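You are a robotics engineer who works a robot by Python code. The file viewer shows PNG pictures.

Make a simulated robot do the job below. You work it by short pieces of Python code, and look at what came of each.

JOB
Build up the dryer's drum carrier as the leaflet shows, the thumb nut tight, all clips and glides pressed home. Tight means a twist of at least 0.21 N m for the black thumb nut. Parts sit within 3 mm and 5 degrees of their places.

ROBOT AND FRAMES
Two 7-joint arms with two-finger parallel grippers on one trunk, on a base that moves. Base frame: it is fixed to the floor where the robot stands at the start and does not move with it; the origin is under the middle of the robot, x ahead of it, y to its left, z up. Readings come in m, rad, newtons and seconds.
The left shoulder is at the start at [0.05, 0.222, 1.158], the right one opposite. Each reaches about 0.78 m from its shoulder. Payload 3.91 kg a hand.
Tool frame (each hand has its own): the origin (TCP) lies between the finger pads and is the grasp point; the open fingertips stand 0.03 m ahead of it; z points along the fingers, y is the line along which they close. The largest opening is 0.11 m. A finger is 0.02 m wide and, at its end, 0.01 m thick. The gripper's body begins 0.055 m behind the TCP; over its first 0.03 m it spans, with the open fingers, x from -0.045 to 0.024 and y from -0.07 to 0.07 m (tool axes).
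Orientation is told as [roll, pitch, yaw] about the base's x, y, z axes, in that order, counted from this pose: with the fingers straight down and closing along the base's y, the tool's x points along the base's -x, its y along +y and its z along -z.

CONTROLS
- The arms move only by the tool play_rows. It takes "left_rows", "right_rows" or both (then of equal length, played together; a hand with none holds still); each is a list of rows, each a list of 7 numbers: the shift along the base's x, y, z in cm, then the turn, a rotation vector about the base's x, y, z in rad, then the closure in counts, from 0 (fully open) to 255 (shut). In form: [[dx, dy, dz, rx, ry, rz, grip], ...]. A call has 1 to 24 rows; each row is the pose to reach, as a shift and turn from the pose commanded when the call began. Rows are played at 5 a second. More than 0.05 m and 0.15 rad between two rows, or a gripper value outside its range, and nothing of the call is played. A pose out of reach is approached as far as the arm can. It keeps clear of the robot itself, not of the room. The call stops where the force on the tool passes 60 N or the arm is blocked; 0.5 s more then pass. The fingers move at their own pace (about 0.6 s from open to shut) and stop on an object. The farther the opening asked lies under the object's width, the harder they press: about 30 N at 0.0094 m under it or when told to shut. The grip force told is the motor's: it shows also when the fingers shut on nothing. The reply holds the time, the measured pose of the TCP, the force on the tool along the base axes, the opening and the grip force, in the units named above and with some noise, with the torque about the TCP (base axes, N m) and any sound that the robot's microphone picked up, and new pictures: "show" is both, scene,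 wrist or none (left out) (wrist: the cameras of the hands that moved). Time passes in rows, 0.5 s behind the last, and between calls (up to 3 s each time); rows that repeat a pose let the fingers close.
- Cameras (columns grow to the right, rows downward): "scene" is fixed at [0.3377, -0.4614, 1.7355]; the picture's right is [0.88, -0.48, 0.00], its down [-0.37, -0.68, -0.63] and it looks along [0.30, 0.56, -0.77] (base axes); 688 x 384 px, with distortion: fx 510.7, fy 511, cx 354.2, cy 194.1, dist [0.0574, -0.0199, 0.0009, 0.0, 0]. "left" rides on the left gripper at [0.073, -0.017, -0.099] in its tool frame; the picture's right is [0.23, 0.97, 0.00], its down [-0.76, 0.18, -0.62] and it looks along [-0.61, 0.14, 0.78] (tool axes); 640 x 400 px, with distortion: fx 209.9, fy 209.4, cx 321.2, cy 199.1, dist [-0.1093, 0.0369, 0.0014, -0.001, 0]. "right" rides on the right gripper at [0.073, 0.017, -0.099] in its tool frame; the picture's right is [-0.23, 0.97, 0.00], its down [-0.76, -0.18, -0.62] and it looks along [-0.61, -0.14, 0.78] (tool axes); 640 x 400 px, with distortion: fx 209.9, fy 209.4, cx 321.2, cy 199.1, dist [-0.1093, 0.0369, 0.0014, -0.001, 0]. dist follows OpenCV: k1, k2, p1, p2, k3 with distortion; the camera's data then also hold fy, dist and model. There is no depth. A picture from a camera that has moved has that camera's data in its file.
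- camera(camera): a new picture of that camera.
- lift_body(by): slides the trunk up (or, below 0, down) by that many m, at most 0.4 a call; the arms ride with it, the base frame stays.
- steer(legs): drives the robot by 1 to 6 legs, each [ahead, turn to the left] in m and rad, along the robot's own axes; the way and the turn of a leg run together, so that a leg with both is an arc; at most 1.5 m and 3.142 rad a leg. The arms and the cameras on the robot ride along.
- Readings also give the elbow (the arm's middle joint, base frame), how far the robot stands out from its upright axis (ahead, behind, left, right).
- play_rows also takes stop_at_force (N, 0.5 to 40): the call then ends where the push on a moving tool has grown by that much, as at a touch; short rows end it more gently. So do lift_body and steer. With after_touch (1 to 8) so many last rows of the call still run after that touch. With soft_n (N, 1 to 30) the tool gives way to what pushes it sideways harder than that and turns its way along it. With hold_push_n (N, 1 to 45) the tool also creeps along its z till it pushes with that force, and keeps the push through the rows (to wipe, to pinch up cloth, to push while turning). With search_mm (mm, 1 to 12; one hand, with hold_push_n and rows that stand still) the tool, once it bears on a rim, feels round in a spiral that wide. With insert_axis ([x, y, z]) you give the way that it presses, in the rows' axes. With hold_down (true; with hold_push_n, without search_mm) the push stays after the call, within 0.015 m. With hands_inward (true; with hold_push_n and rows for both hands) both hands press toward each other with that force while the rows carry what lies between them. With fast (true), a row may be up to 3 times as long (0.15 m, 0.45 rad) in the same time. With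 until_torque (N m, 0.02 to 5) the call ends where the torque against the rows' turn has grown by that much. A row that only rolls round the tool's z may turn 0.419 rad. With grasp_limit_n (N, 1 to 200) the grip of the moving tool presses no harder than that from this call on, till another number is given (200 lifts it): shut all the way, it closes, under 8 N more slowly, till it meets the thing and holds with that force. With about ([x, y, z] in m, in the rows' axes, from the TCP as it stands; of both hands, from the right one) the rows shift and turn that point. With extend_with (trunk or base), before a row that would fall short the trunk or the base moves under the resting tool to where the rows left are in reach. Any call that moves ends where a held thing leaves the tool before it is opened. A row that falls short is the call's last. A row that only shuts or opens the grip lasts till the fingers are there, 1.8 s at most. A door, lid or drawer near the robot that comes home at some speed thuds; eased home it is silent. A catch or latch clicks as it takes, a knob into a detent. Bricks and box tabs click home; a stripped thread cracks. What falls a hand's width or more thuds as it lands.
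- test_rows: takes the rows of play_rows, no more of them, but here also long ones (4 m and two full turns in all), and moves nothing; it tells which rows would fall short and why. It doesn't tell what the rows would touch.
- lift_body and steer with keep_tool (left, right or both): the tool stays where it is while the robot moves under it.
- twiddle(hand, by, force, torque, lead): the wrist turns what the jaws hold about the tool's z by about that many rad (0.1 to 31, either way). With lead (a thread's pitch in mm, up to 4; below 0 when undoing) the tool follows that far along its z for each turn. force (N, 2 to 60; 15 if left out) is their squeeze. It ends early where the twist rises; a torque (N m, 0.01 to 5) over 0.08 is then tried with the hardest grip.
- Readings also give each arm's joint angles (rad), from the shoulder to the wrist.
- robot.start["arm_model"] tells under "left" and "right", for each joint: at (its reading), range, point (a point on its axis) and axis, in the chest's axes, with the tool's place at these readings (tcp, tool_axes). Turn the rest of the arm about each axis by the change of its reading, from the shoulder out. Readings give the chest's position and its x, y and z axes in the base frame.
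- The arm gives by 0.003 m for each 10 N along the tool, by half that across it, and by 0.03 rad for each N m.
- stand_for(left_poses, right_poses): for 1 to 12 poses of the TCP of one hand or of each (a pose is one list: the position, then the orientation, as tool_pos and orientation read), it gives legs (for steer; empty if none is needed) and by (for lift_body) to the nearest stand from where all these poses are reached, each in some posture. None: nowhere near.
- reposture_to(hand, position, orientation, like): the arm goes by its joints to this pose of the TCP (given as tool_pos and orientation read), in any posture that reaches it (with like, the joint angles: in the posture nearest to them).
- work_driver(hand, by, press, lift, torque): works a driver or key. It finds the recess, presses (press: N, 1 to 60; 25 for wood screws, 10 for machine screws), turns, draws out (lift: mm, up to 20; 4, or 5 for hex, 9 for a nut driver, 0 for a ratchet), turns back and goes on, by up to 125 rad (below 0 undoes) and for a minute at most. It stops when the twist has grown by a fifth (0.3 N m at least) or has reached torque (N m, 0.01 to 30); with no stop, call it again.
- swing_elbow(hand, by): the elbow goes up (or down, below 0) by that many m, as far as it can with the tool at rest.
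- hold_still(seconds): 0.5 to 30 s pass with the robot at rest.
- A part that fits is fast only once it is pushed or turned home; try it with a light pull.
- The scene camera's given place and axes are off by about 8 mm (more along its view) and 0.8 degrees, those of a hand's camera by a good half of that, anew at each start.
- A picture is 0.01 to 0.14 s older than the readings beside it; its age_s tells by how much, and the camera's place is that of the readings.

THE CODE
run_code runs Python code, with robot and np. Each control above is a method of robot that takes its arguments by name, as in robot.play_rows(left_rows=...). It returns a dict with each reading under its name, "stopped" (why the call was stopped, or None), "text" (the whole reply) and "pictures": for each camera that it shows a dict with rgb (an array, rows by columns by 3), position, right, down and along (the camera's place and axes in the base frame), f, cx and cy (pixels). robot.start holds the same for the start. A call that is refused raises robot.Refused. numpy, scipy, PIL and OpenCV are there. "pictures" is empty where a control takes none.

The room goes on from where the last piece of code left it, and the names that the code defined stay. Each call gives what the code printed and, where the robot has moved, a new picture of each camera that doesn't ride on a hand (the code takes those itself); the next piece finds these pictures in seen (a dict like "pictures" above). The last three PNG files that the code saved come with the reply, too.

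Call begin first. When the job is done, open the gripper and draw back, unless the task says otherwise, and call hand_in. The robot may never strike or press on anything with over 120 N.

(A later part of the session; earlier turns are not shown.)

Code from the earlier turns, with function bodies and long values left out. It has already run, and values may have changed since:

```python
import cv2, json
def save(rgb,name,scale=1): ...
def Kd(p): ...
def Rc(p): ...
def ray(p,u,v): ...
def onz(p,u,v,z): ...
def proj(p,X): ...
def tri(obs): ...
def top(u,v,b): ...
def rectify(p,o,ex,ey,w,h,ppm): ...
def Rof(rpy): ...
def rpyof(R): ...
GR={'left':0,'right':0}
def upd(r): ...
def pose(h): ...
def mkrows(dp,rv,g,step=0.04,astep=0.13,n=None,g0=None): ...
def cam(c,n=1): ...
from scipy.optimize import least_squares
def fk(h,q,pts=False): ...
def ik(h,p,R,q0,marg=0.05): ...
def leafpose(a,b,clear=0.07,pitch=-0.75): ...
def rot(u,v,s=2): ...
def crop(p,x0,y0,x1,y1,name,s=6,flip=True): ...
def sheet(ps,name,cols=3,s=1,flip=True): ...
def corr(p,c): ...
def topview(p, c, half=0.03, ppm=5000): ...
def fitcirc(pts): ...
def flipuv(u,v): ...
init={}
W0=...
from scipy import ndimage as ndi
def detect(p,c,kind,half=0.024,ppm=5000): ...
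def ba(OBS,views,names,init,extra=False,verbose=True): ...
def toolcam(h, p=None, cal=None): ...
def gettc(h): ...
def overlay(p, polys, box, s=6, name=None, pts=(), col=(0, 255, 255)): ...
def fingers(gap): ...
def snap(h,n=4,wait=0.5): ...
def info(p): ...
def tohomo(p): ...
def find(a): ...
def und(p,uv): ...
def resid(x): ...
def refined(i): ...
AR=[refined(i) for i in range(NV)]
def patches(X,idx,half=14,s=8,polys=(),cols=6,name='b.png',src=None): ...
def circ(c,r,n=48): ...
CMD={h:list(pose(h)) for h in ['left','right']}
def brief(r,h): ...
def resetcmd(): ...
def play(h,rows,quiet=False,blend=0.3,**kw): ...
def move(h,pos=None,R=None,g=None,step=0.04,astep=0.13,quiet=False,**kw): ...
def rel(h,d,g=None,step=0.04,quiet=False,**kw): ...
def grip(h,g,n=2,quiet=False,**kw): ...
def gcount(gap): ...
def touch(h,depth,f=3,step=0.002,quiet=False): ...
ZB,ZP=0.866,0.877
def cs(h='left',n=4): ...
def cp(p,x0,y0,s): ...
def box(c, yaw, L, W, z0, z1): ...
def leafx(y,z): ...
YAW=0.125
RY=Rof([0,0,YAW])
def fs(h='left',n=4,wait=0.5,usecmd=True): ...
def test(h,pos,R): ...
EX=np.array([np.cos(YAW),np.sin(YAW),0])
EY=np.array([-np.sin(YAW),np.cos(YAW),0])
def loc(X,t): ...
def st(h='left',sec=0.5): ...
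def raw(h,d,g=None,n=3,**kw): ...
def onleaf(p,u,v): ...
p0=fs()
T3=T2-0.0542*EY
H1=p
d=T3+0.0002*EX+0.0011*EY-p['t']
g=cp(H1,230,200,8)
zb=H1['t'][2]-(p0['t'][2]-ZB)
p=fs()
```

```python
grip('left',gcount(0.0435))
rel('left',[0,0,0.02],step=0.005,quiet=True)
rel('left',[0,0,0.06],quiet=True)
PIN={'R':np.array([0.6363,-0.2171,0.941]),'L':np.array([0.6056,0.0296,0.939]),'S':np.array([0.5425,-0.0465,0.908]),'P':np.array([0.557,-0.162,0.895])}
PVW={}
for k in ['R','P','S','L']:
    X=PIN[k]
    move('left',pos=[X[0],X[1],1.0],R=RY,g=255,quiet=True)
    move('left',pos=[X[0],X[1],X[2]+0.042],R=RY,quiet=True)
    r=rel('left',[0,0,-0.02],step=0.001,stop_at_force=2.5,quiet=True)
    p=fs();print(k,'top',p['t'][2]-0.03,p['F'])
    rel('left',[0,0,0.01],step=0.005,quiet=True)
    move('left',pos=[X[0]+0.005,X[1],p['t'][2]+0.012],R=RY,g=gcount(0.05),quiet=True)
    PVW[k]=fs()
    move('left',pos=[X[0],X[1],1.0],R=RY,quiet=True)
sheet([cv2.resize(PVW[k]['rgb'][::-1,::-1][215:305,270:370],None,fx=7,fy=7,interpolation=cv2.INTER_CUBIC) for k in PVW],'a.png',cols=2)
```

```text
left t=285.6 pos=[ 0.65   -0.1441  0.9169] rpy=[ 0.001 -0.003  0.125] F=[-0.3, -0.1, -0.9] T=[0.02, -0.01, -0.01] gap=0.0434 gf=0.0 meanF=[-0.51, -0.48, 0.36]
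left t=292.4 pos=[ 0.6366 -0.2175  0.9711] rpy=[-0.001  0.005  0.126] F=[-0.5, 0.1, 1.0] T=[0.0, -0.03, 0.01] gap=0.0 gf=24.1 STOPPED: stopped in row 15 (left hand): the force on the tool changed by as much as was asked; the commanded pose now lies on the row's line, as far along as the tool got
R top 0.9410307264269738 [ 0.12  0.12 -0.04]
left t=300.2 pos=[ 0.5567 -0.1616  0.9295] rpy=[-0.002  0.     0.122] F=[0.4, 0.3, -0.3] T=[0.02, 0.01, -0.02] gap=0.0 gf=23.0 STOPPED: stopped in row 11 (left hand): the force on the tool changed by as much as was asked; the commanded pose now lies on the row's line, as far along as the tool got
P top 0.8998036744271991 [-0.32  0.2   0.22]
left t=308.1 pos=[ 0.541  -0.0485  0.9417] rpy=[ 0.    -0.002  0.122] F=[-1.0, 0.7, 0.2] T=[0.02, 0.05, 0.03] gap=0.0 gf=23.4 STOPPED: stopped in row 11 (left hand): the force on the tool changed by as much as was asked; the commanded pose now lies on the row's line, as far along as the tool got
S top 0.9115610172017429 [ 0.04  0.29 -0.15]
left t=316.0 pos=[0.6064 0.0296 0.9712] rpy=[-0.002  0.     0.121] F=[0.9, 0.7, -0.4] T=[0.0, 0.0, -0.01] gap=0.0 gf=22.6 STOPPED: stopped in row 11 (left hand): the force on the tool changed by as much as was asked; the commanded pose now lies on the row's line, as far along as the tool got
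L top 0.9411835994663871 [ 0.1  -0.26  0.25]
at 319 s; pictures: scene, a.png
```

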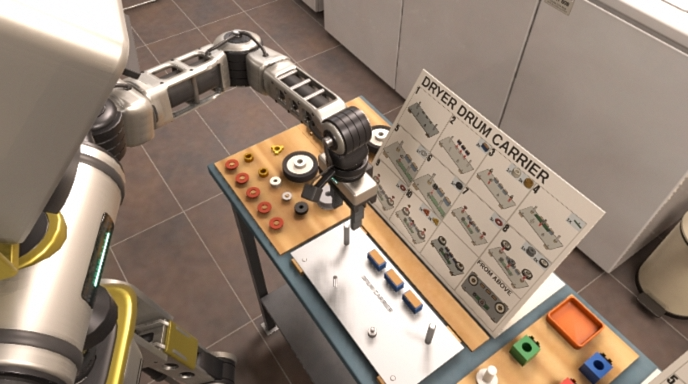

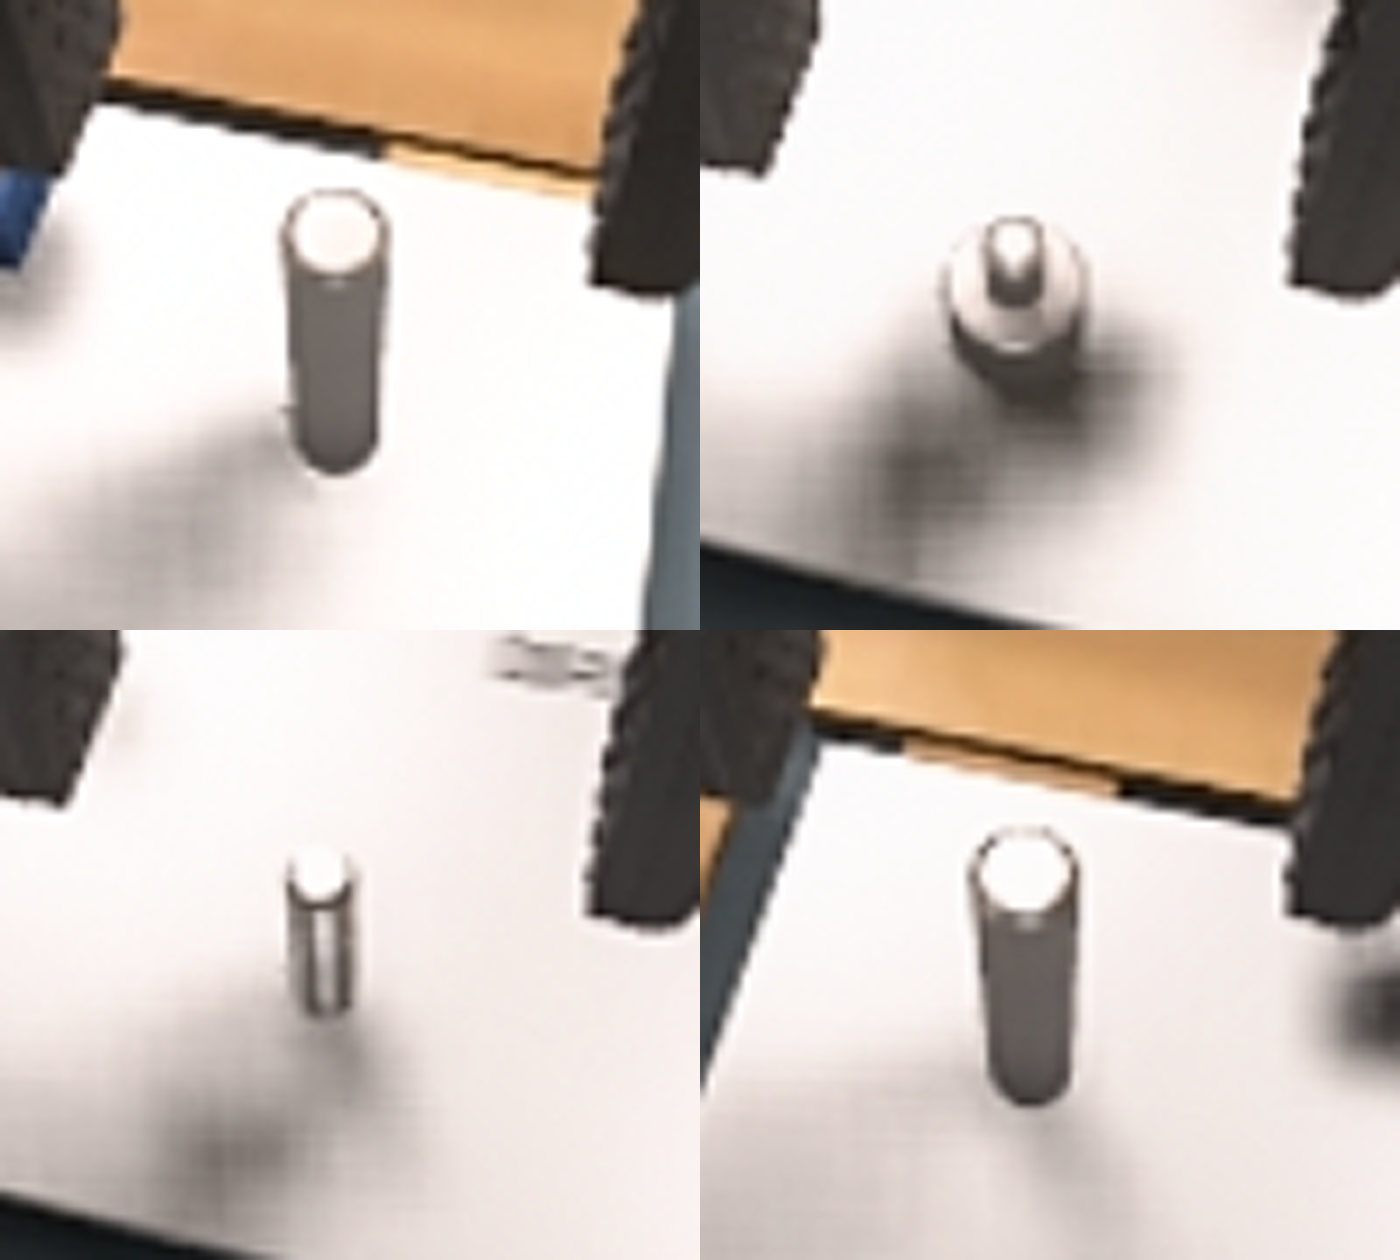

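```python
for k,(u,v,z) in dict(R=(335,232,0.941),P=(314,240,0.8998),S=(321,243,0.9115),L=(325,242,0.941)).items():
    PIN[k]=onz(*cp(PVW[k],270,215,7)(u,v),z);print(k,PIN[k])
print(np.linalg.norm(PIN['L']-PIN['R']),np.linalg.norm((PIN['S']-PIN['P'])[:2]),np.arctan2(*( (PIN['R']-PIN['L'])[:2]*[1,-1])),np.arctan2(*((PIN['P']-PIN['S'])[:2]*[1,-1])))
def cyl(c,r,z0,z1): return [circ([c[0],c[1],z0],r),circ([c[0],c[1],z1],r)]
RAD=dict(R=0.006,L=0.006,S=0.004,P=0.0035)
ims=[overlay(PVW[k],cyl(PIN[k],RAD[k],0.878,PIN[k][2]-0.001)+(cyl(PIN[k],0.009,0.878,0.890) if k=='P' else []),(290,230,345,295),s=8) for k in PVW]
sheet(ims,'a.png',cols=4)
for n in ['ws','nut','b1','b2']:
    X,err=tri([(AR[i],*flipuv(u,v)) for i,u,v in W0[n]]);init[n]=X;print(n,X,err)
ims=[]
for n,r_,ri,h in [('b1',0.009,0.0065,0.878),('b2',0.009,0.0065,0.878),('ws',0.010,0.0045,0.878),('nut',0.013,0.004,0.878)]:
    ims+=patches(np.r_[init[n][:2],h],[0,1,3,5,7,27][:5]+[9],half=22,s=6,polys=cyl(init[n],r_,ZB,h)+[circ(np.r_[init[n][:2],h],ri)],name=None)
sheet(ims,'b.png',cols=6)
```

```text
R [ 0.6378 -0.2174  0.941 ]
P [ 0.5576 -0.1604  0.8998]
S [ 0.5433 -0.0455  0.9115]
L [0.6062 0.03   0.941 ]
0.24949294638321276 0.11579382159156677 0.1268139986281809 0.12317397024113683
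ws [0.5429 0.2479 0.8751] [0.0002, 0.0005, 0.0005, 0.0005]
nut [0.5625 0.1537 0.8776] [0.0002, 0.0007, 0.0006]
b1 [0.5175 0.3445 0.8756] [0.0002, 0.0001, 0.0002, 0.0001]
b2 [0.53   0.2868 0.875 ] [0.0002, 0.0005, 0.0005, 0.0007]
at 319 s; pictures: a.png, b.png
```

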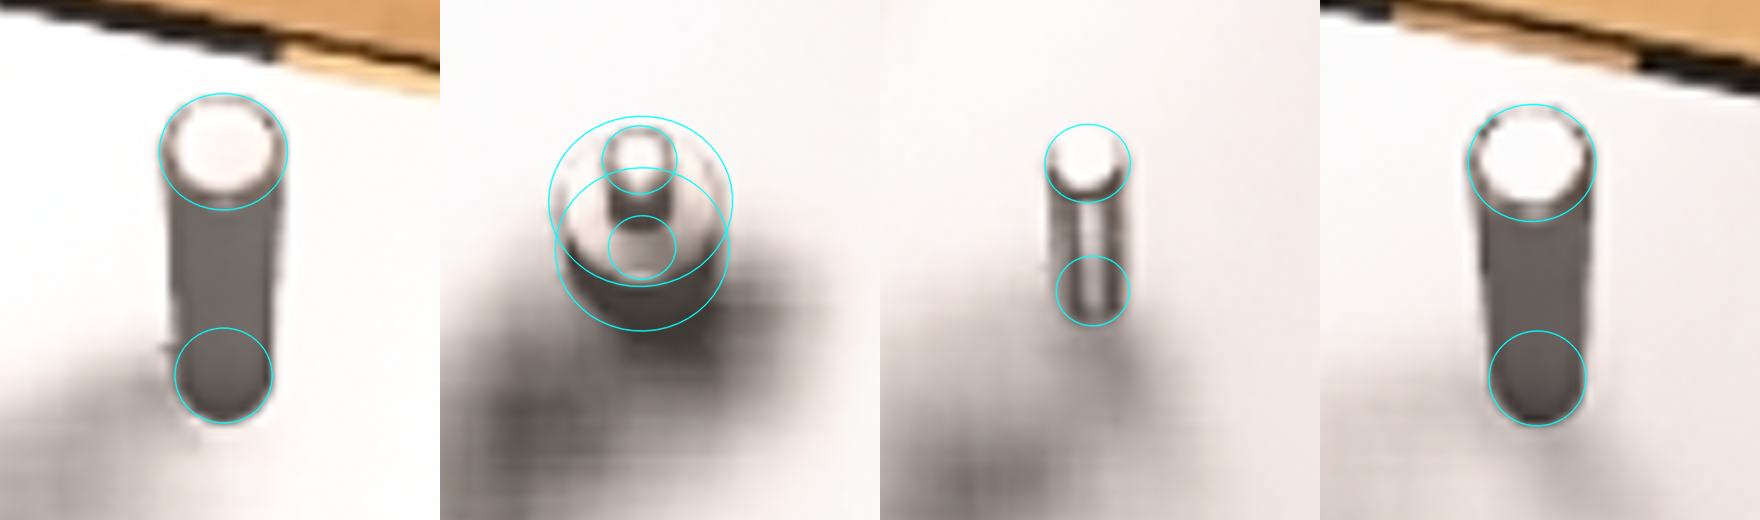

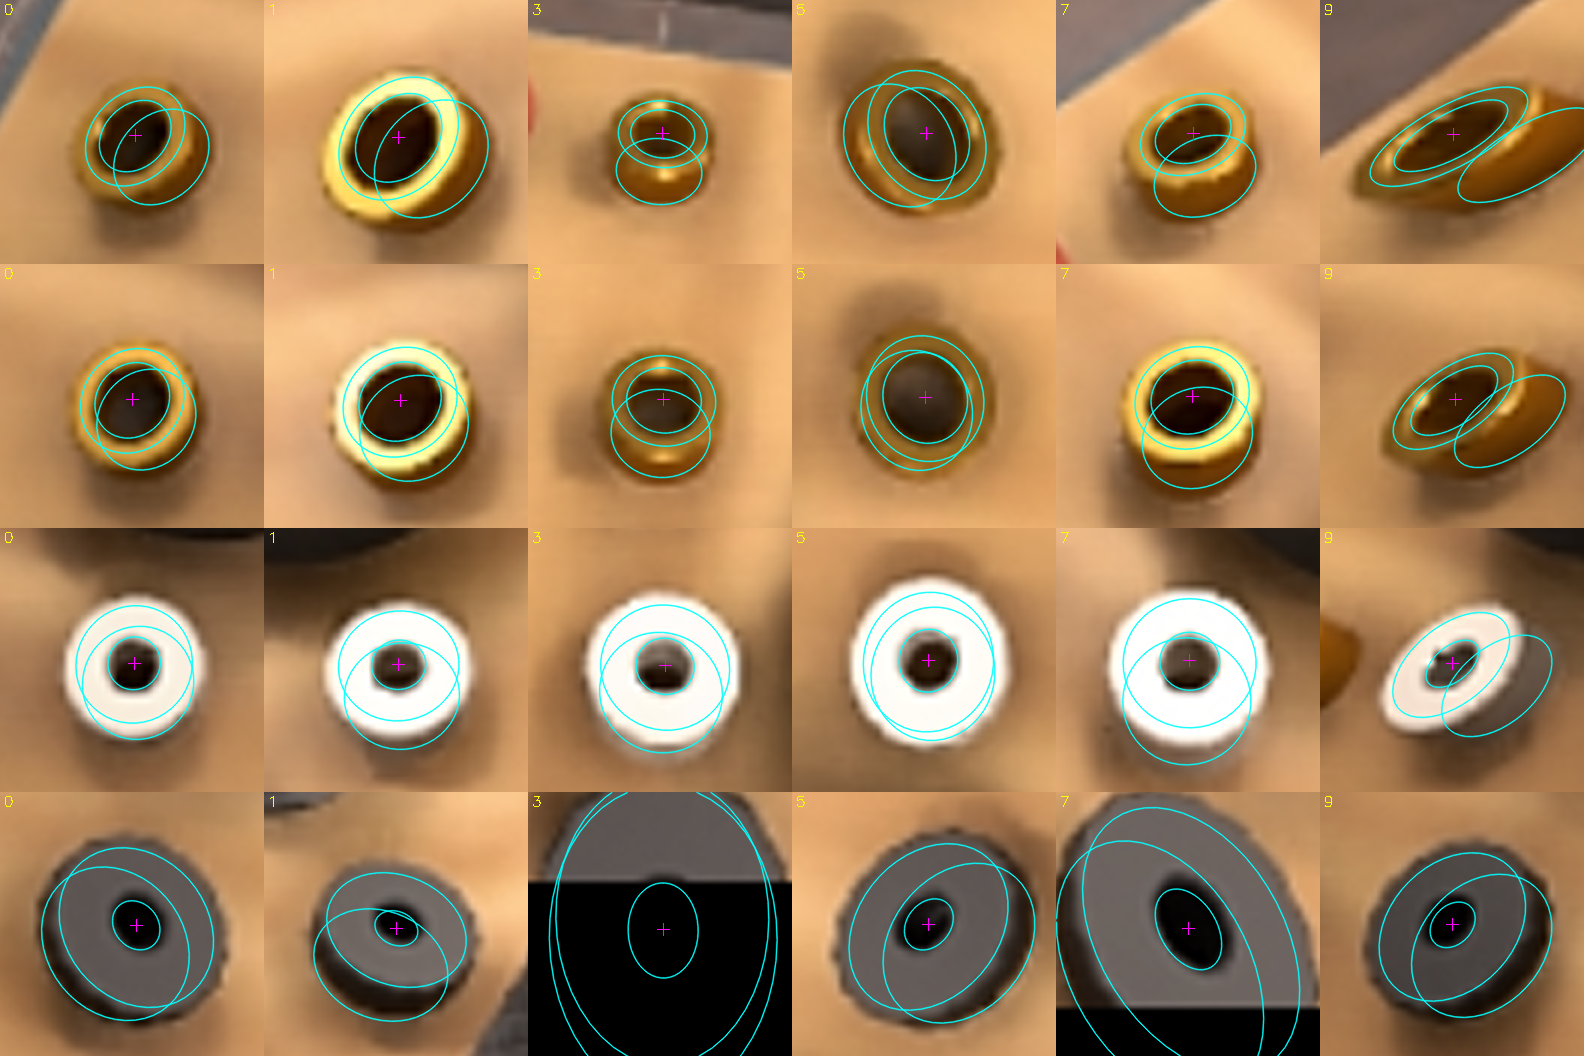

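```python
def sample(p,X):
    uv=proj(p,X.reshape(-1,3)).astype(np.float32).reshape(X.shape[0],X.shape[1],2)
    return cv2.remap(p['rgb'].astype(np.float32),uv[...,0],uv[...,1],cv2.INTER_CUBIC)
def cfit(p,c,r,chan=(1/3,1/3,1/3),pol=1,win=0.002,arcs=None,fixr=False,iters=4,minedge=0.25):
    # pol=+1: value rises outward. arcs in degrees measured from the direction toward the camera side (tool +x), ccw from above
    c=np.array(c,float);a0=np.arctan2(p['R'][1,0],p['R'][0,0]) if 'R' in p else np.pi+YAW
    A=np.radians(np.concatenate([np.arange(a,b,4.) for a,b in (arcs or [(0,360)])]))+a0
    U=np.c_[np.cos(A),np.sin(A),0*A]
    for it in range(iters):
        w=win if it<2 else min(win,0.001)
        rr=r+np.arange(-w-0.0004,w+0.00041,0.0001)
        V=sample(p,c+U[:,None,:]*rr[None,:,None])
        V=chan(V) if callable(chan) else V@np.array(chan)
        G=(ndi.gaussian_filter1d(V,2,axis=1,order=1)*pol)[:,4:-4];k=G.argmax(1);sg=G.max(1)
        ok=sg>minedge*np.percentile(sg,80);re=rr[4:-4][k]
        pts=(c+U*re[:,None])[ok,:2]
        f=(lambda x:np.linalg.norm(pts-x[:2],axis=1)-(r if fixr else x[2]))
        s_=least_squares(f,np.r_[c[:2],r],loss='soft_l1',f_scale=0.0001,x_scale=0.001)
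        c[:2]=s_.x[:2]
        if not fixr: r=s_.x[2]
    return c,r,float(np.median(np.abs(s_.fun))),int(ok.sum())
def show(p,polys,name='a.png',box_=(270,205,370,295),s=10,pts=()): return overlay(p,polys,box_,s=s,name=name,pts=pts)
def transit(xy,z=1.0,R=None,g=None):
    R=RY if R is None else R
    c=CMD['left'][0]
    if c[2]<z-0.002: move('left',pos=[c[0],c[1],z],quiet=True)
    move('left',pos=[xy[0],xy[1],z],R=R,g=g,quiet=True)
WS=np.array([0.5429,0.2479,0.876])
transit(WS,g=gcount(0.032))
move('left',pos=[WS[0],WS[1],0.915],R=RY,step=0.025,quiet=True)
p=fs();print(p['t'])
c1=cfit(p,WS,0.0045);c2=cfit(p,WS,0.012,chan=(0,0,1),pol=-1);print(c1,c2)
show(p,[circ(c1[0],c1[1]),circ(c2[0],c2[1])],box_=(250,205,390,305),s=8);
```

```text
[0.5432 0.2471 0.914 ]
(array([0.5442, 0.2491, 0.876 ]), np.float64(0.004644543231483398), 0.00013360906145657185, 90) (array([0.5443, 0.2491, 0.876 ]), np.float64(0.011734830716488193), 0.00020672704093493196, 90)
at 322 s; pictures: scene, a.png
```

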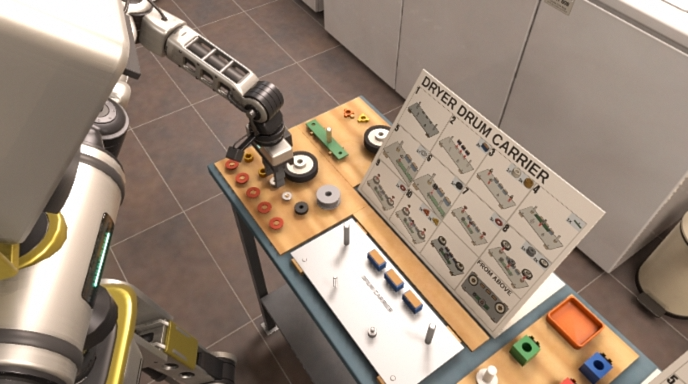

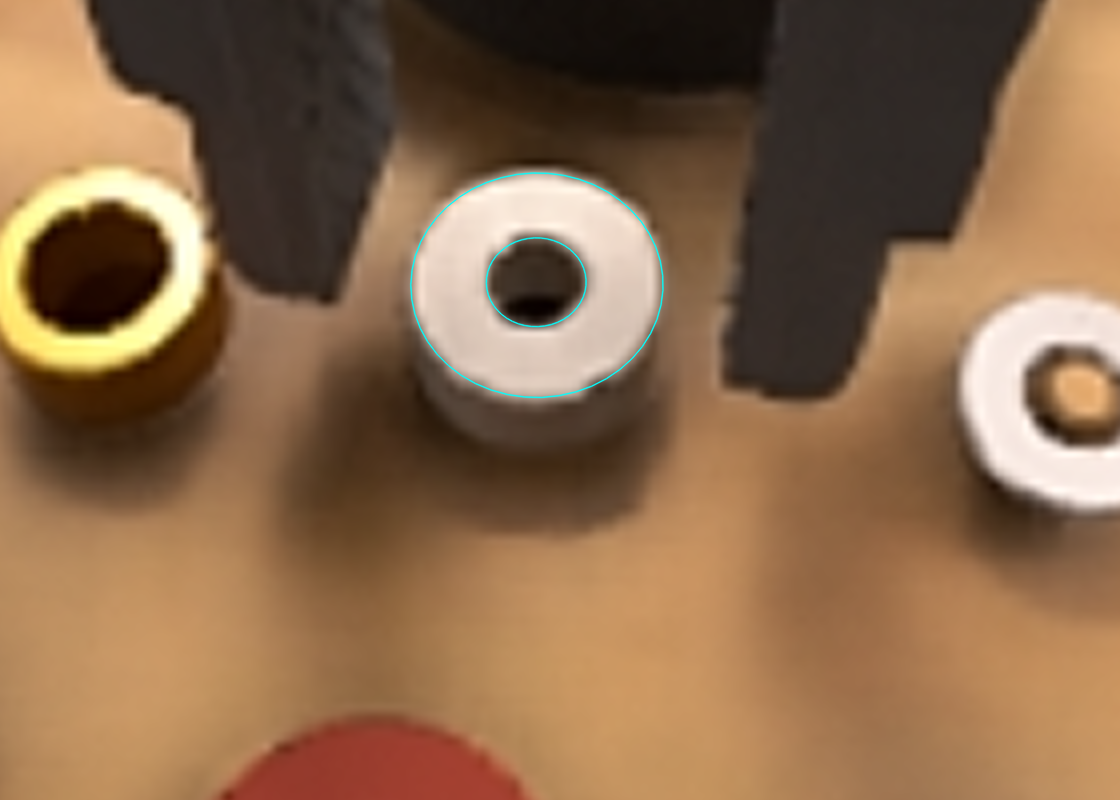

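```python
def pick(p,X,z,force=200,lift=0.02):
    d=np.array([X[0],X[1],z])-p['t']
    rel('left',[d[0],d[1],d[2]*0.3],step=0.005,quiet=True,stop_at_force=4)
    r=rel('left',[0,0,d[2]*0.7],step=0.003,stop_at_force=3,quiet=True)
    if r['stopped']: print('touched on the way down');return None
    r=grip('left',255,n=3,grasp_limit_n=force)
    p0=fs();print('grip at',p0['t'],p0['F'])
    r=rel('left',[0,0,lift],step=0.004,stop_at_force=6)
    return p0
p0=pick(p,[0.5434,0.2488],0.898)
HB=p0['t'][2]-ZB   # TCP above the part's bottom
S_=PIN['S']
transit(S_+0.014*EX)
move('left',pos=np.r_[(S_+0.014*EX)[:2],S_[2]+HB+0.004],R=RY,step=0.02,quiet=True)
p=fs();print(p['t'],rpyof(p['R']))
zt=p['t'][2]-HB+0.012
c1=cfit(p,np.r_[p['t'][:2],zt],0.0046);print(c1,loc(c1[0],p['t']))
show(p,[circ(c1[0],c1[1])]+cyl(c1[0],0.012,zt-0.012,zt)+cyl(S_,0.004,0.878,S_[2]-0.001));
```

```text
left t=325.0 pos=[0.5416 0.2493 0.8995] rpy=[0.003 0.005 0.128] F=[-0.1, 0.4, -0.2] T=[0.01, -0.04, -0.02] gap=0.0229 gf=29.6 meanF=[-0.06, -0.16, 0.19]
grip at [0.542  0.2494 0.8991] [ 0.16 -0.22 -0.34]
left t=326.9 pos=[0.5434 0.2481 0.9206] rpy=[0.003 0.005 0.128] F=[-0.2, 0.2, -0.2] T=[0.01, 0.05, -0.02] gap=0.0229 gf=30.0
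[ 0.5578 -0.0434  0.9477] [ 0.0003 -0.0085  0.1197]
(array([ 0.5595, -0.0428,  0.9266]), np.float64(0.0038725816766701166), 0.0002783856760961484, 86) [1.7387 0.369 ]
at 332 s; pictures: scene, a.png
```

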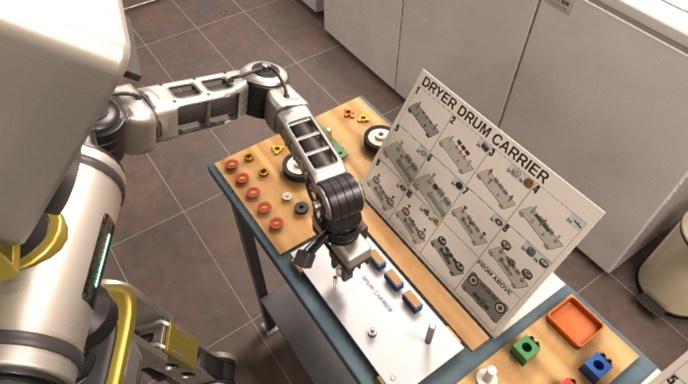

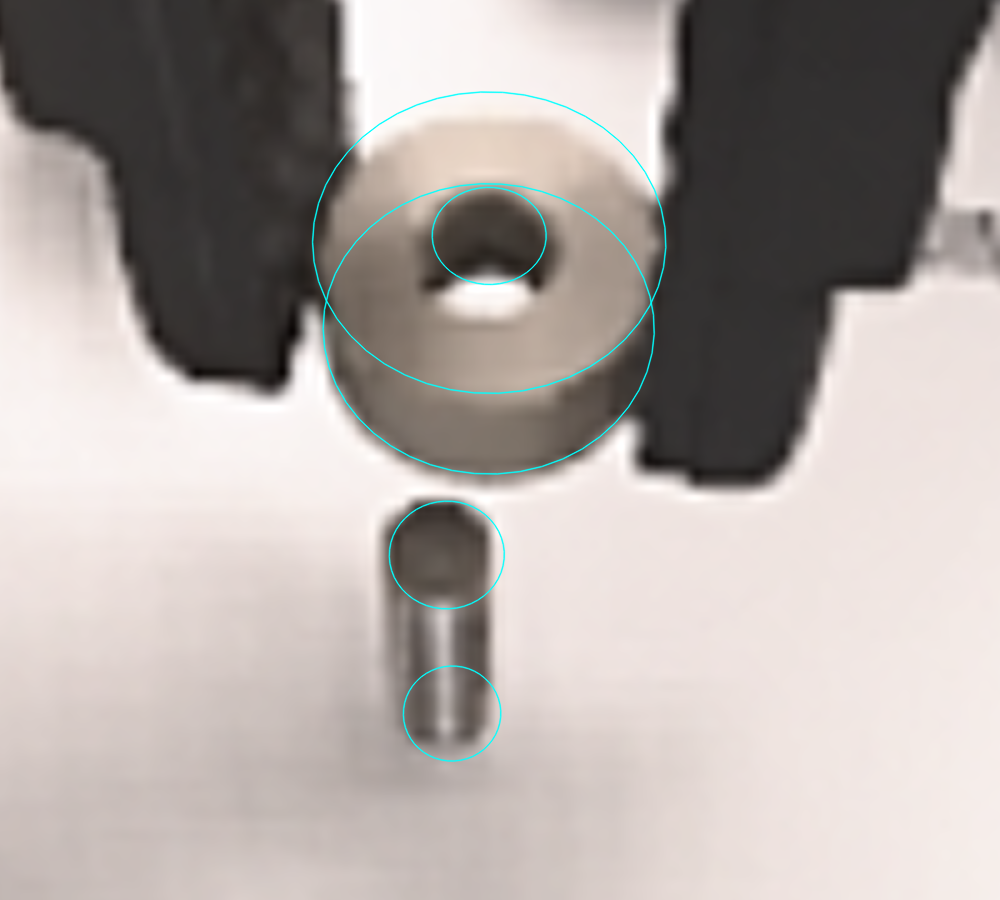

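```python
def px(p,u,v,z,box_=(270,205),s=10): return onz(*cp(p,box_[0],box_[1],s)(u,v),z)
hc=px(p,490,254,zt);sc=px(p,437,551,S_[2]-0.0003);print(loc(hc,p['t']),loc(sc,p['t']),sc,loc(px(p,445,750,0.878),p['t']))
d=sc-hc;d[2]=0
rel('left',d,step=0.005,quiet=True)
p=fs();print(p['t']);hc2=px(p,490,254,p['t'][2]-HB+0.012)
show(p,cyl(hc2,0.004,0.878,S_[2]-0.001),name='a.png')
r=rel('left',[0,0,-0.012],step=0.001,stop_at_force=4)
p=fs();print(p['t'],p['F'],'bottom',p['t'][2]-HB);show(p,[],name='b.png');
```

```text
[ 0.2591 -0.0491] [-14.8887   0.3163] [ 0.543  -0.0449  0.9112] [-17.8193  -0.4628]
[ 0.5425 -0.0452  0.9481]
left t=335.8 pos=[ 0.5423 -0.045   0.9371] rpy=[-0.001 -0.008  0.12 ] F=[-0.1, -0.7, 0.5] T=[0.0, 0.04, 0.0] gap=0.0229 gf=29.8
[ 0.5422 -0.0451  0.9368] [-0.21  0.    0.07] bottom 0.9036517444214933
at 336 s; pictures: scene, a.png, b.png
```

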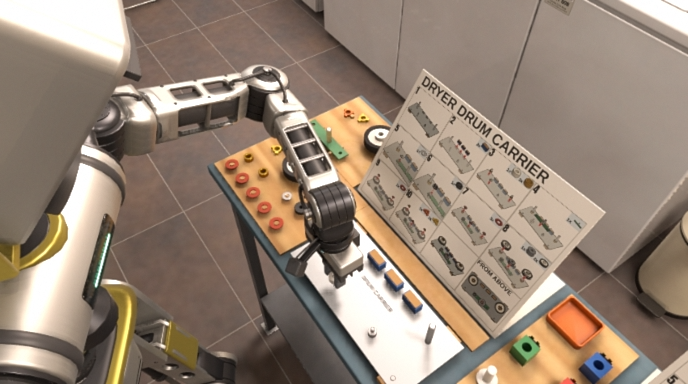

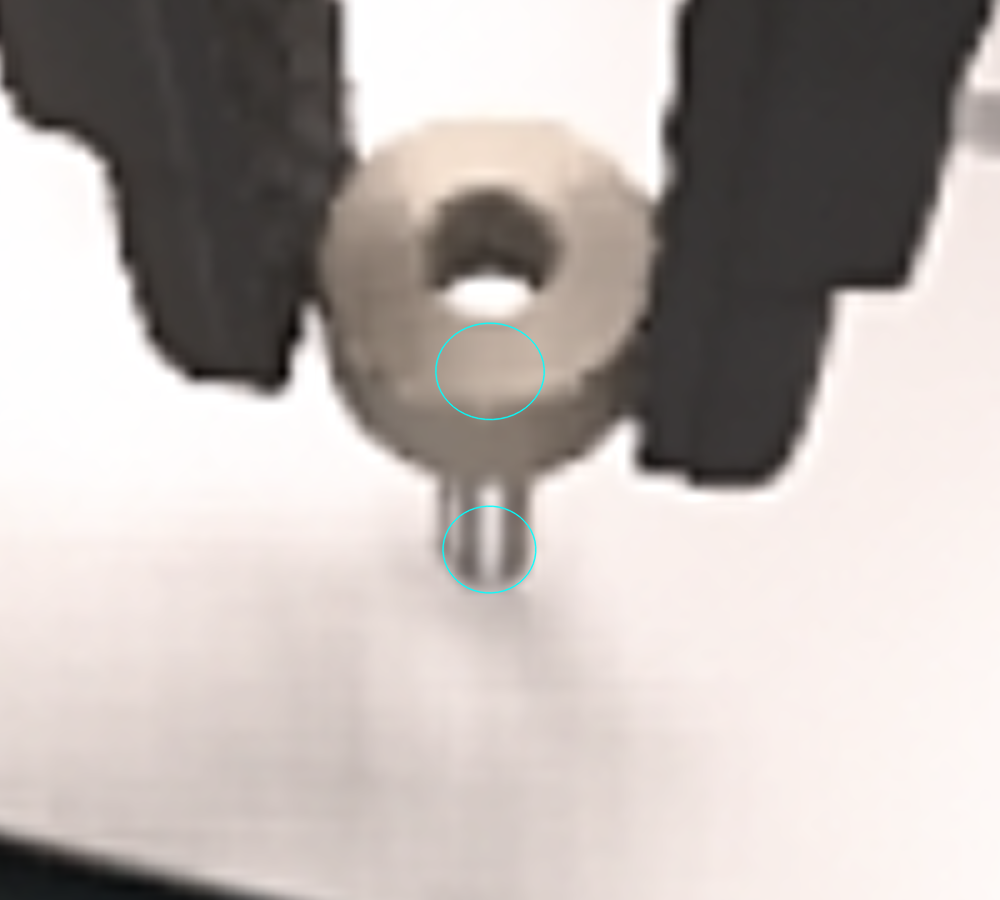

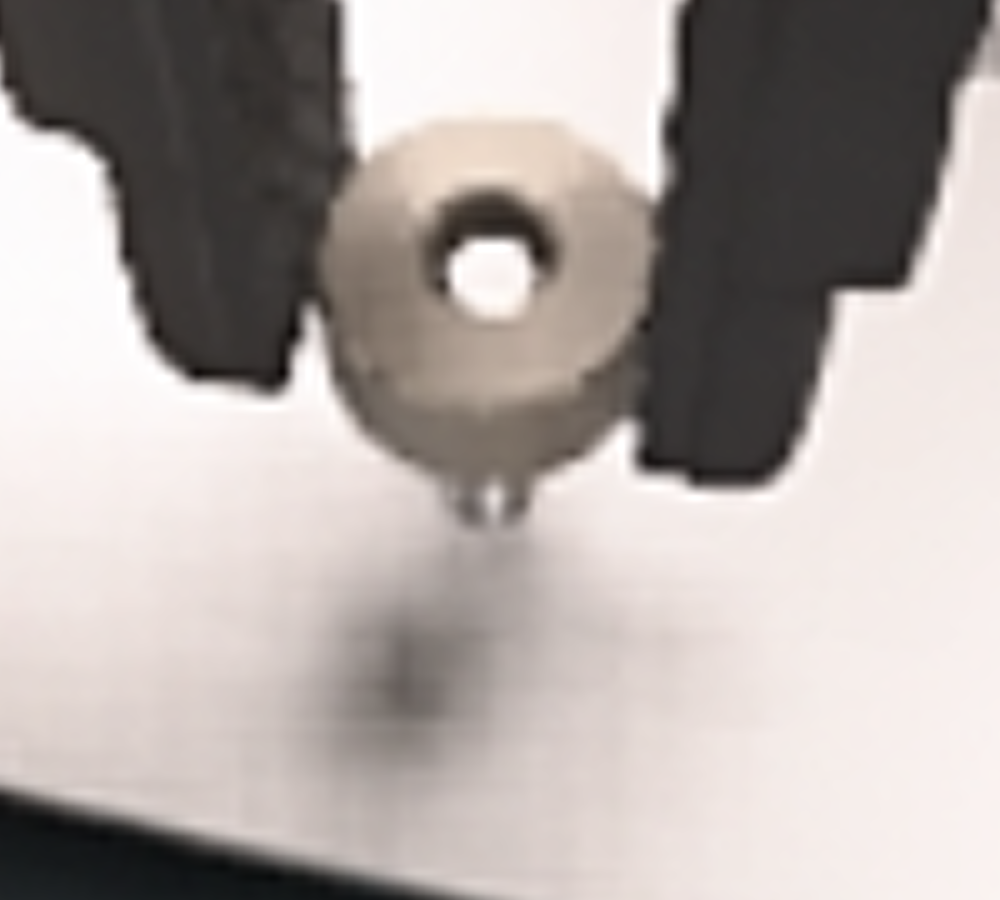

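```python
r=rel('left',[0,0,-0.03],step=0.0015,stop_at_force=4)
p=fs();print(p['t'],p['F'],'bottom',p['t'][2]-HB)
if abs(p['t'][2]-HB-0.878)<0.002:
    grip('left',gcount(0.032))
    rel('left',[0,0,0.04],step=0.01,quiet=True)
    p=fs();show(p,[],name='a.png')
    B2=np.array([0.530,0.2868,0.876])
    transit(B2,g=gcount(0.032))
    move('left',pos=[B2[0],B2[1],0.915],R=RY,step=0.025,quiet=True)
    p=fs();print(p['t'])
    c1=cfit(p,B2,0.0065);print(c1)
    show(p,[circ(c1[0],c1[1])]+cyl(c1[0],0.011,ZB,0.876),name='b.png');
```

```text
left t=340.8 pos=[ 0.5431 -0.0449  0.9133] rpy=[-0.001 -0.007  0.12 ] F=[-0.4, 0.0, 0.1] T=[0.01, 0.02, -0.01] gap=0.0229 gf=29.7 STOPPED: stopped in row 20 (left hand): the force on the tool changed by as much as was asked; the commanded pose now lies on the row's line, as far along as the tool got
[ 0.5421 -0.0461  0.9122] [ 0.05 -0.23  0.37] bottom 0.8790892759517603
left t=341.8 pos=[ 0.5422 -0.0467  0.912 ] rpy=[-0.001 -0.007  0.12 ] F=[0.6, -0.5, -0.1] T=[0.02, 0.03, -0.01] gap=0.0323 gf=0.0 meanF=[-0.25, -0.17, -0.26]
[0.5301 0.286  0.9141]
(array([0.5315, 0.288 , 0.876 ]), np.float64(0.00701771229922264), 0.00011780198019542814, 90)
at 348 s; pictures: scene, a.png, b.png
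```

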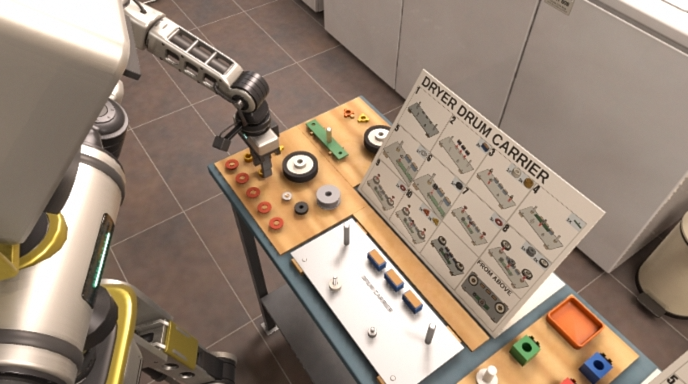

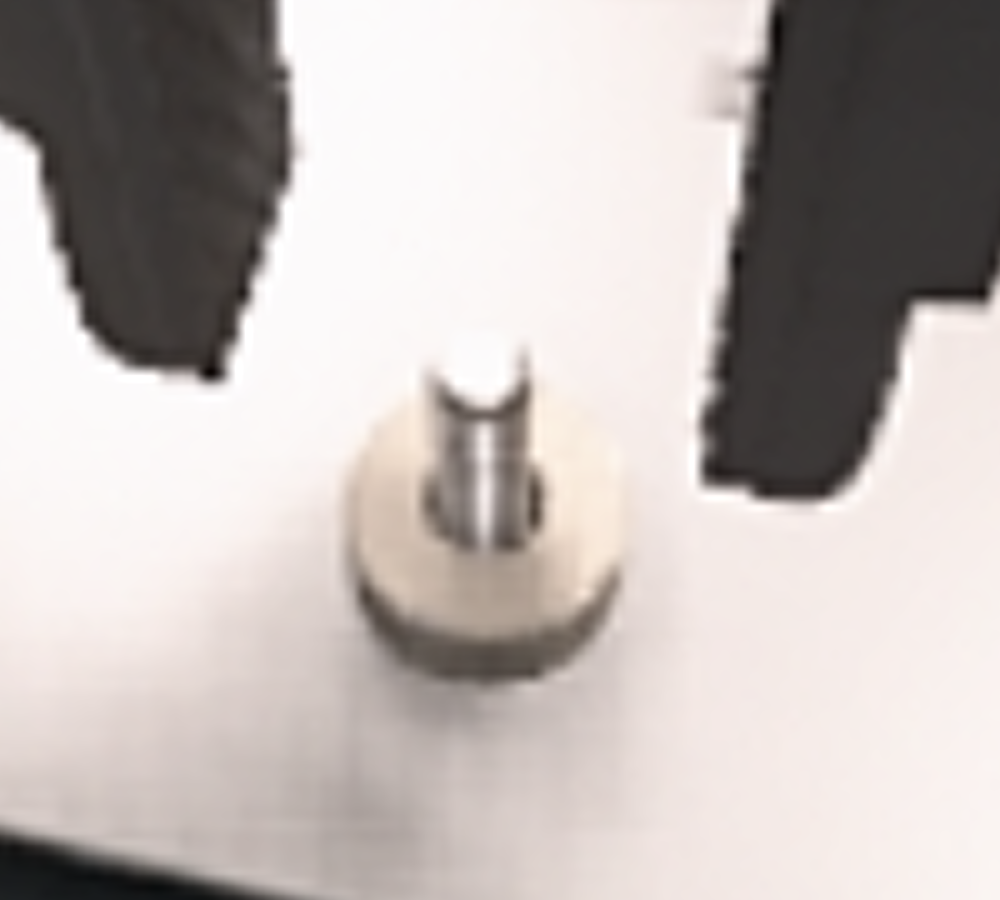

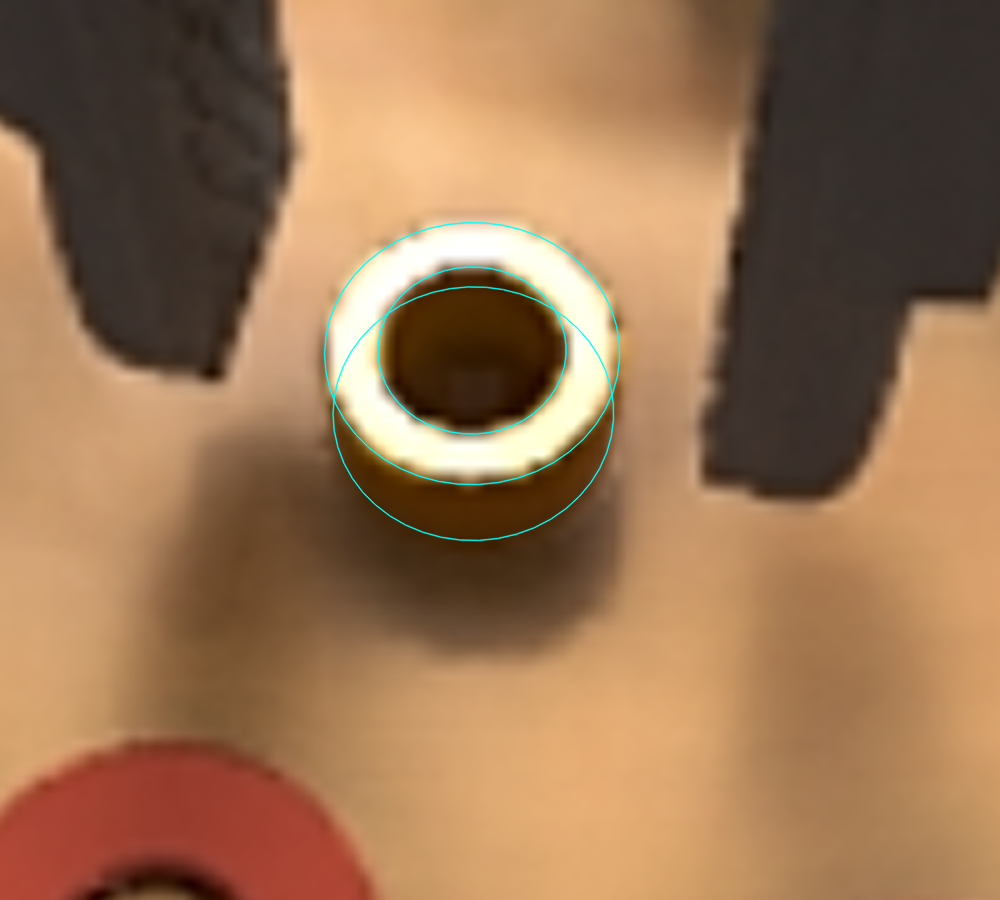

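```python
p0=pick(p,c1[0]-0.0003*EX,0.898)
HB=p0['t'][2]-ZB
X=PIN['R']
transit(X+0.012*EX,z=1.0)
move('left',pos=np.r_[(X+0.012*EX)[:2],X[2]+HB+0.005],R=RY,step=0.02,quiet=True)
p=fs();print(p['t'],rpyof(p['R']))
zt=p['t'][2]-HB+0.0105
c1=cfit(p,np.r_[p['t'][:2],zt],0.007,arcs=[(70,290)],fixr=True);print(c1,loc(c1[0],p['t']))
cb=cfit(p,np.r_[X[:2],0.878],0.006,arcs=[(-88,90)],fixr=True);print(cb,loc(cb[0],p['t']))
show(p,[circ(c1[0],c1[1])]+cyl(c1[0],0.011,zt-0.0105,zt)+cyl(cb[0],0.006,0.878,X[2]-0.001),box_=(270,205,370,305));
```

```text
left t=351.2 pos=[0.5307 0.2883 0.8983] rpy=[0.002 0.003 0.128] F=[-0.8, 0.0, 0.0] T=[0.0, -0.01, 0.01] gap=0.0207 gf=30.0 meanF=[0.15, -0.15, 0.01]
grip at [0.5304 0.2879 0.8984] [-0.01  0.38  0.26]
left t=353.2 pos=[0.5301 0.2877 0.9195] rpy=[0.002 0.003 0.128] F=[0.0, 0.2, 0.0] T=[0.04, -0.01, 0.03] gap=0.0207 gf=29.9
[ 0.6494 -0.216   0.9774] [-0.003  -0.006   0.1288]
(array([ 0.6508, -0.2157,  0.9555]), 0.007, 0.00012037317489622078, 47) [1.4061 0.172 ]
(array([ 0.6382, -0.2183,  0.878 ]), 0.006, 0.00012046525005319792, 45) [-11.3321  -0.908 ]
at 359 s; pictures: scene, a.png
```

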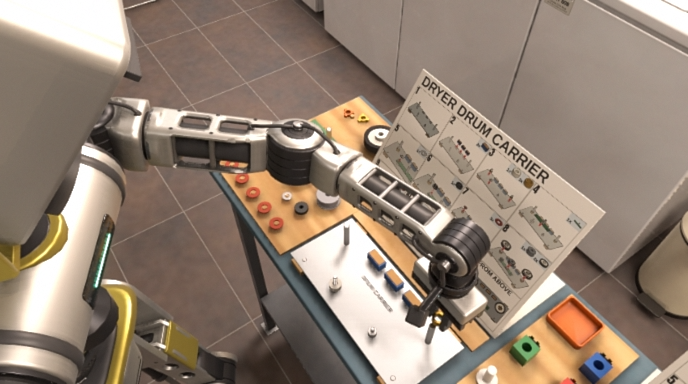

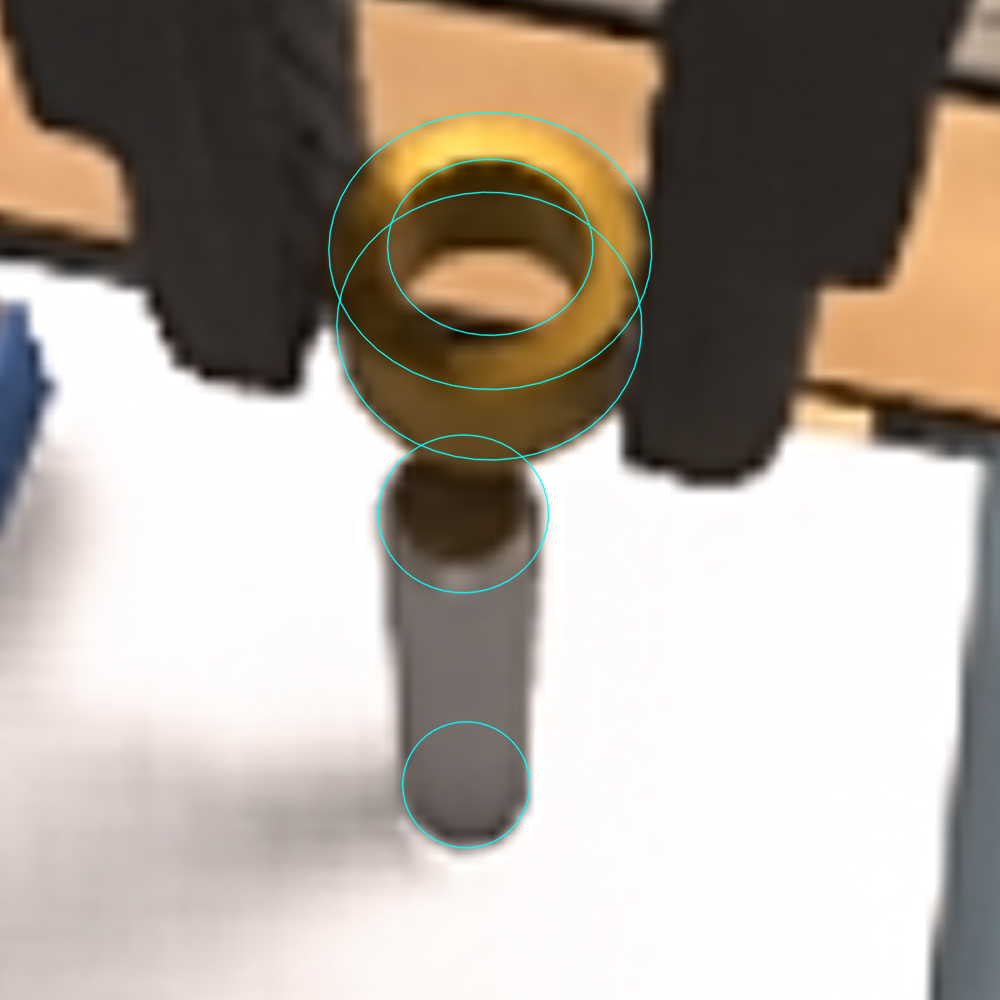

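```python
def align(hole_tool,target_fn,tol=0.0004,n=3,bias=np.zeros(3)):
    # hole_tool: hole centre in the tool frame; target_fn(p)->xy of the pin
    for i in range(n):
        p=fs();X=target_fn(p)+bias;h=p['t']+p['R']@hole_tool;d=X-h;d[2]=0
        print('  off',loc(X,h).round(2))
        if np.linalg.norm(d)<tol: break
        if i<n-1:
            if np.linalg.norm(d)<0.003:
                play('left',[list(d*100+[0,0,0.4])+[0,0,0,GR['left']],list(d*100+[0,0,0.4])+[0,0,0,GR['left']],list(d*100+[0,0,0.2])+[0,0,0,GR['left']],list(d*100)+[0,0,0,GR['left']]],quiet=True)
            else: rel('left',d,step=0.005,quiet=True)
    return p
def intool(X,p): return p['R'].T@(np.array(X)-p['t'])
def slide(zbottom,f=4,first=0.012):
    # first part slowly, then the rest
    r=rel('left',[0,0,-first],step=0.001,stop_at_force=f,quiet=True)
    if not r['stopped']:
        rest=CMD['left'][0][2]-HB-zbottom
        if rest>0.008: r=rel('left',[0,0,-(rest-0.005)],step=0.003,stop_at_force=f+1,quiet=True)
        if not r['stopped']: r=rel('left',[0,0,-(CMD['left'][0][2]-HB-zbottom+0.005)],step=0.001,stop_at_force=f,quiet=True)
    p=fs();print('at',p['t'],'F',p['F'],'bottom',round(p['t'][2]-HB,4),'want',zbottom);return p
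ht=intool(c1[0]-[0,0,0.0105],p)
basefn=lambda X:(lambda p:cfit(p,np.r_[X[:2],0.878],0.006,arcs=[(-88,90)],fixr=True)[0])
p=align(ht,basefn(PIN['R']),bias=0.0003*EY)
p=slide(0.878)
show(p,[]);
```

```text
off [-12.8   -0.81]
  off [-1.19  0.13]
  off [0.65 0.5 ]
left t=364.4 pos=[ 0.6377 -0.2186  0.9714] rpy=[-0.001 -0.007  0.13 ] F=[0.6, 1.5, 0.3] T=[0.02, -0.06, 0.0] gap=0.0207 gf=29.7 STOPPED: stopped in row 9 (left hand): the force on the tool changed by as much as was asked; the commanded pose now lies on the row's line, as far along as the tool got
at [ 0.637  -0.2188  0.9717] F [1.24 1.55 0.85] bottom 0.9393 want 0.878
at 365 s; pictures: scene, a.png
```

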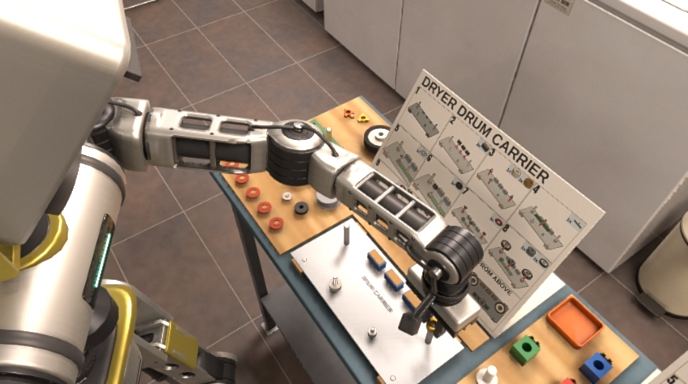

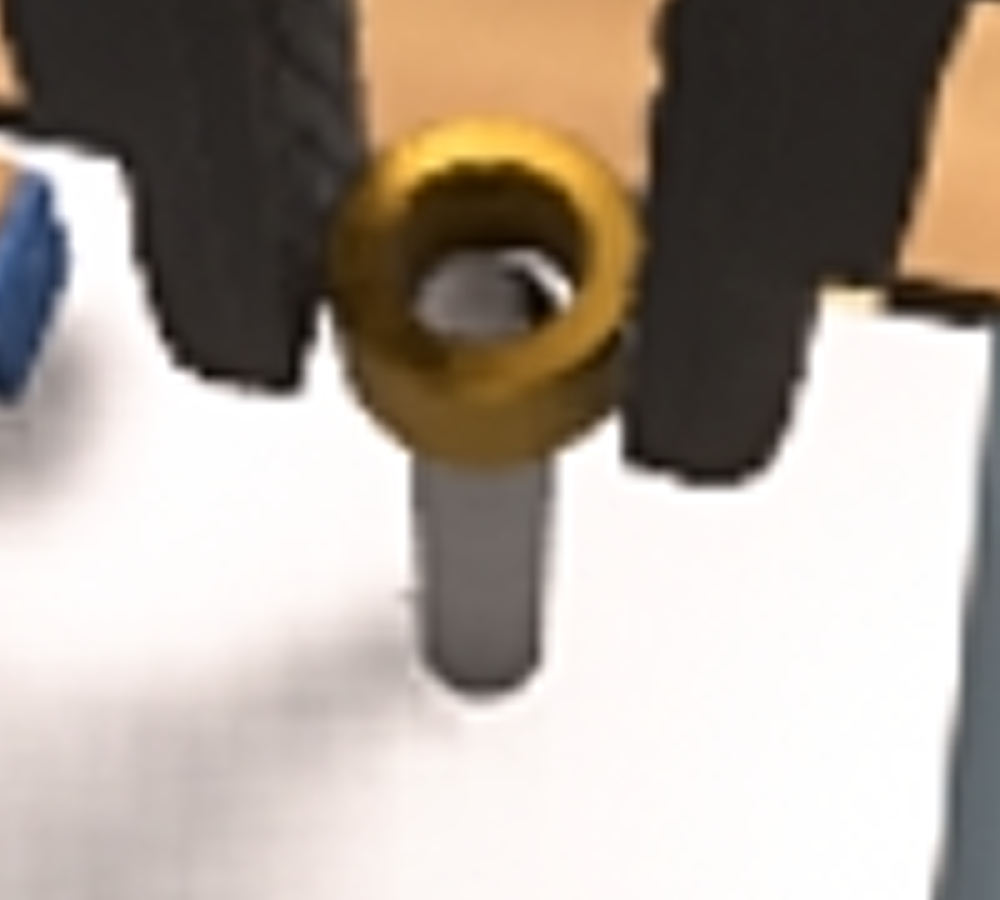

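```python
def follow(zbottom,f=4,tries=6,gain=0.0004):
    for i in range(tries):
        r=upd(robot.hold_still(seconds=0.6));F=np.array(r['left_mean force']);z=r['left_tool_pos'][2]-HB
        print('   bottom',round(z,4),'F',F)
        if z<zbottom+0.002: break
        d=F[:2]*gain;n=np.linalg.norm(d)
        if n>0.0008: d*=0.0008/n
        if np.linalg.norm(F[:2])<0.5: d*=0
        rest=z-zbottom+0.004;dz=min(rest,0.024 if i==0 else 0.048);k=int(np.clip(np.ceil(dz/0.001),4,23))
        rows=[[d[0]*100,d[1]*100,0,0,0,0,GR['left']]]+[[d[0]*100,d[1]*100,-dz*100*(j+1)/k,0,0,0,GR['left']] for j in range(k)]
        play('left',rows,stop_at_force=f,quiet=True)
    p=fs();print('at',p['t'],'F',p['F'],'bottom',round(p['t'][2]-HB,4),'want',zbottom);return p
p=follow(0.878)
show(p,[],box_=(250,150,390,295),s=7);
```

```text
bottom 0.9392 F [1.17 1.51 1.06]
   bottom 0.9155 F [ 2.42 -0.63  0.78]
left t=376.5 pos=[ 0.6373 -0.2185  0.9104] rpy=[-0.002 -0.006  0.129] F=[-0.5, 0.3, 1.4] T=[0.03, 0.0, 0.01] gap=0.0207 gf=29.8 STOPPED: stopped in row 24 (left hand): the force on the tool changed by as much as was asked; the commanded pose now lies on the row's line, as far along as the tool got
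   bottom 0.878 F [-0.39  0.02  0.46]
at [ 0.6373 -0.2187  0.9106] F [ 0.   -0.07  0.17] bottom 0.8782 want 0.878
at 378 s; pictures: scene, a.png
```

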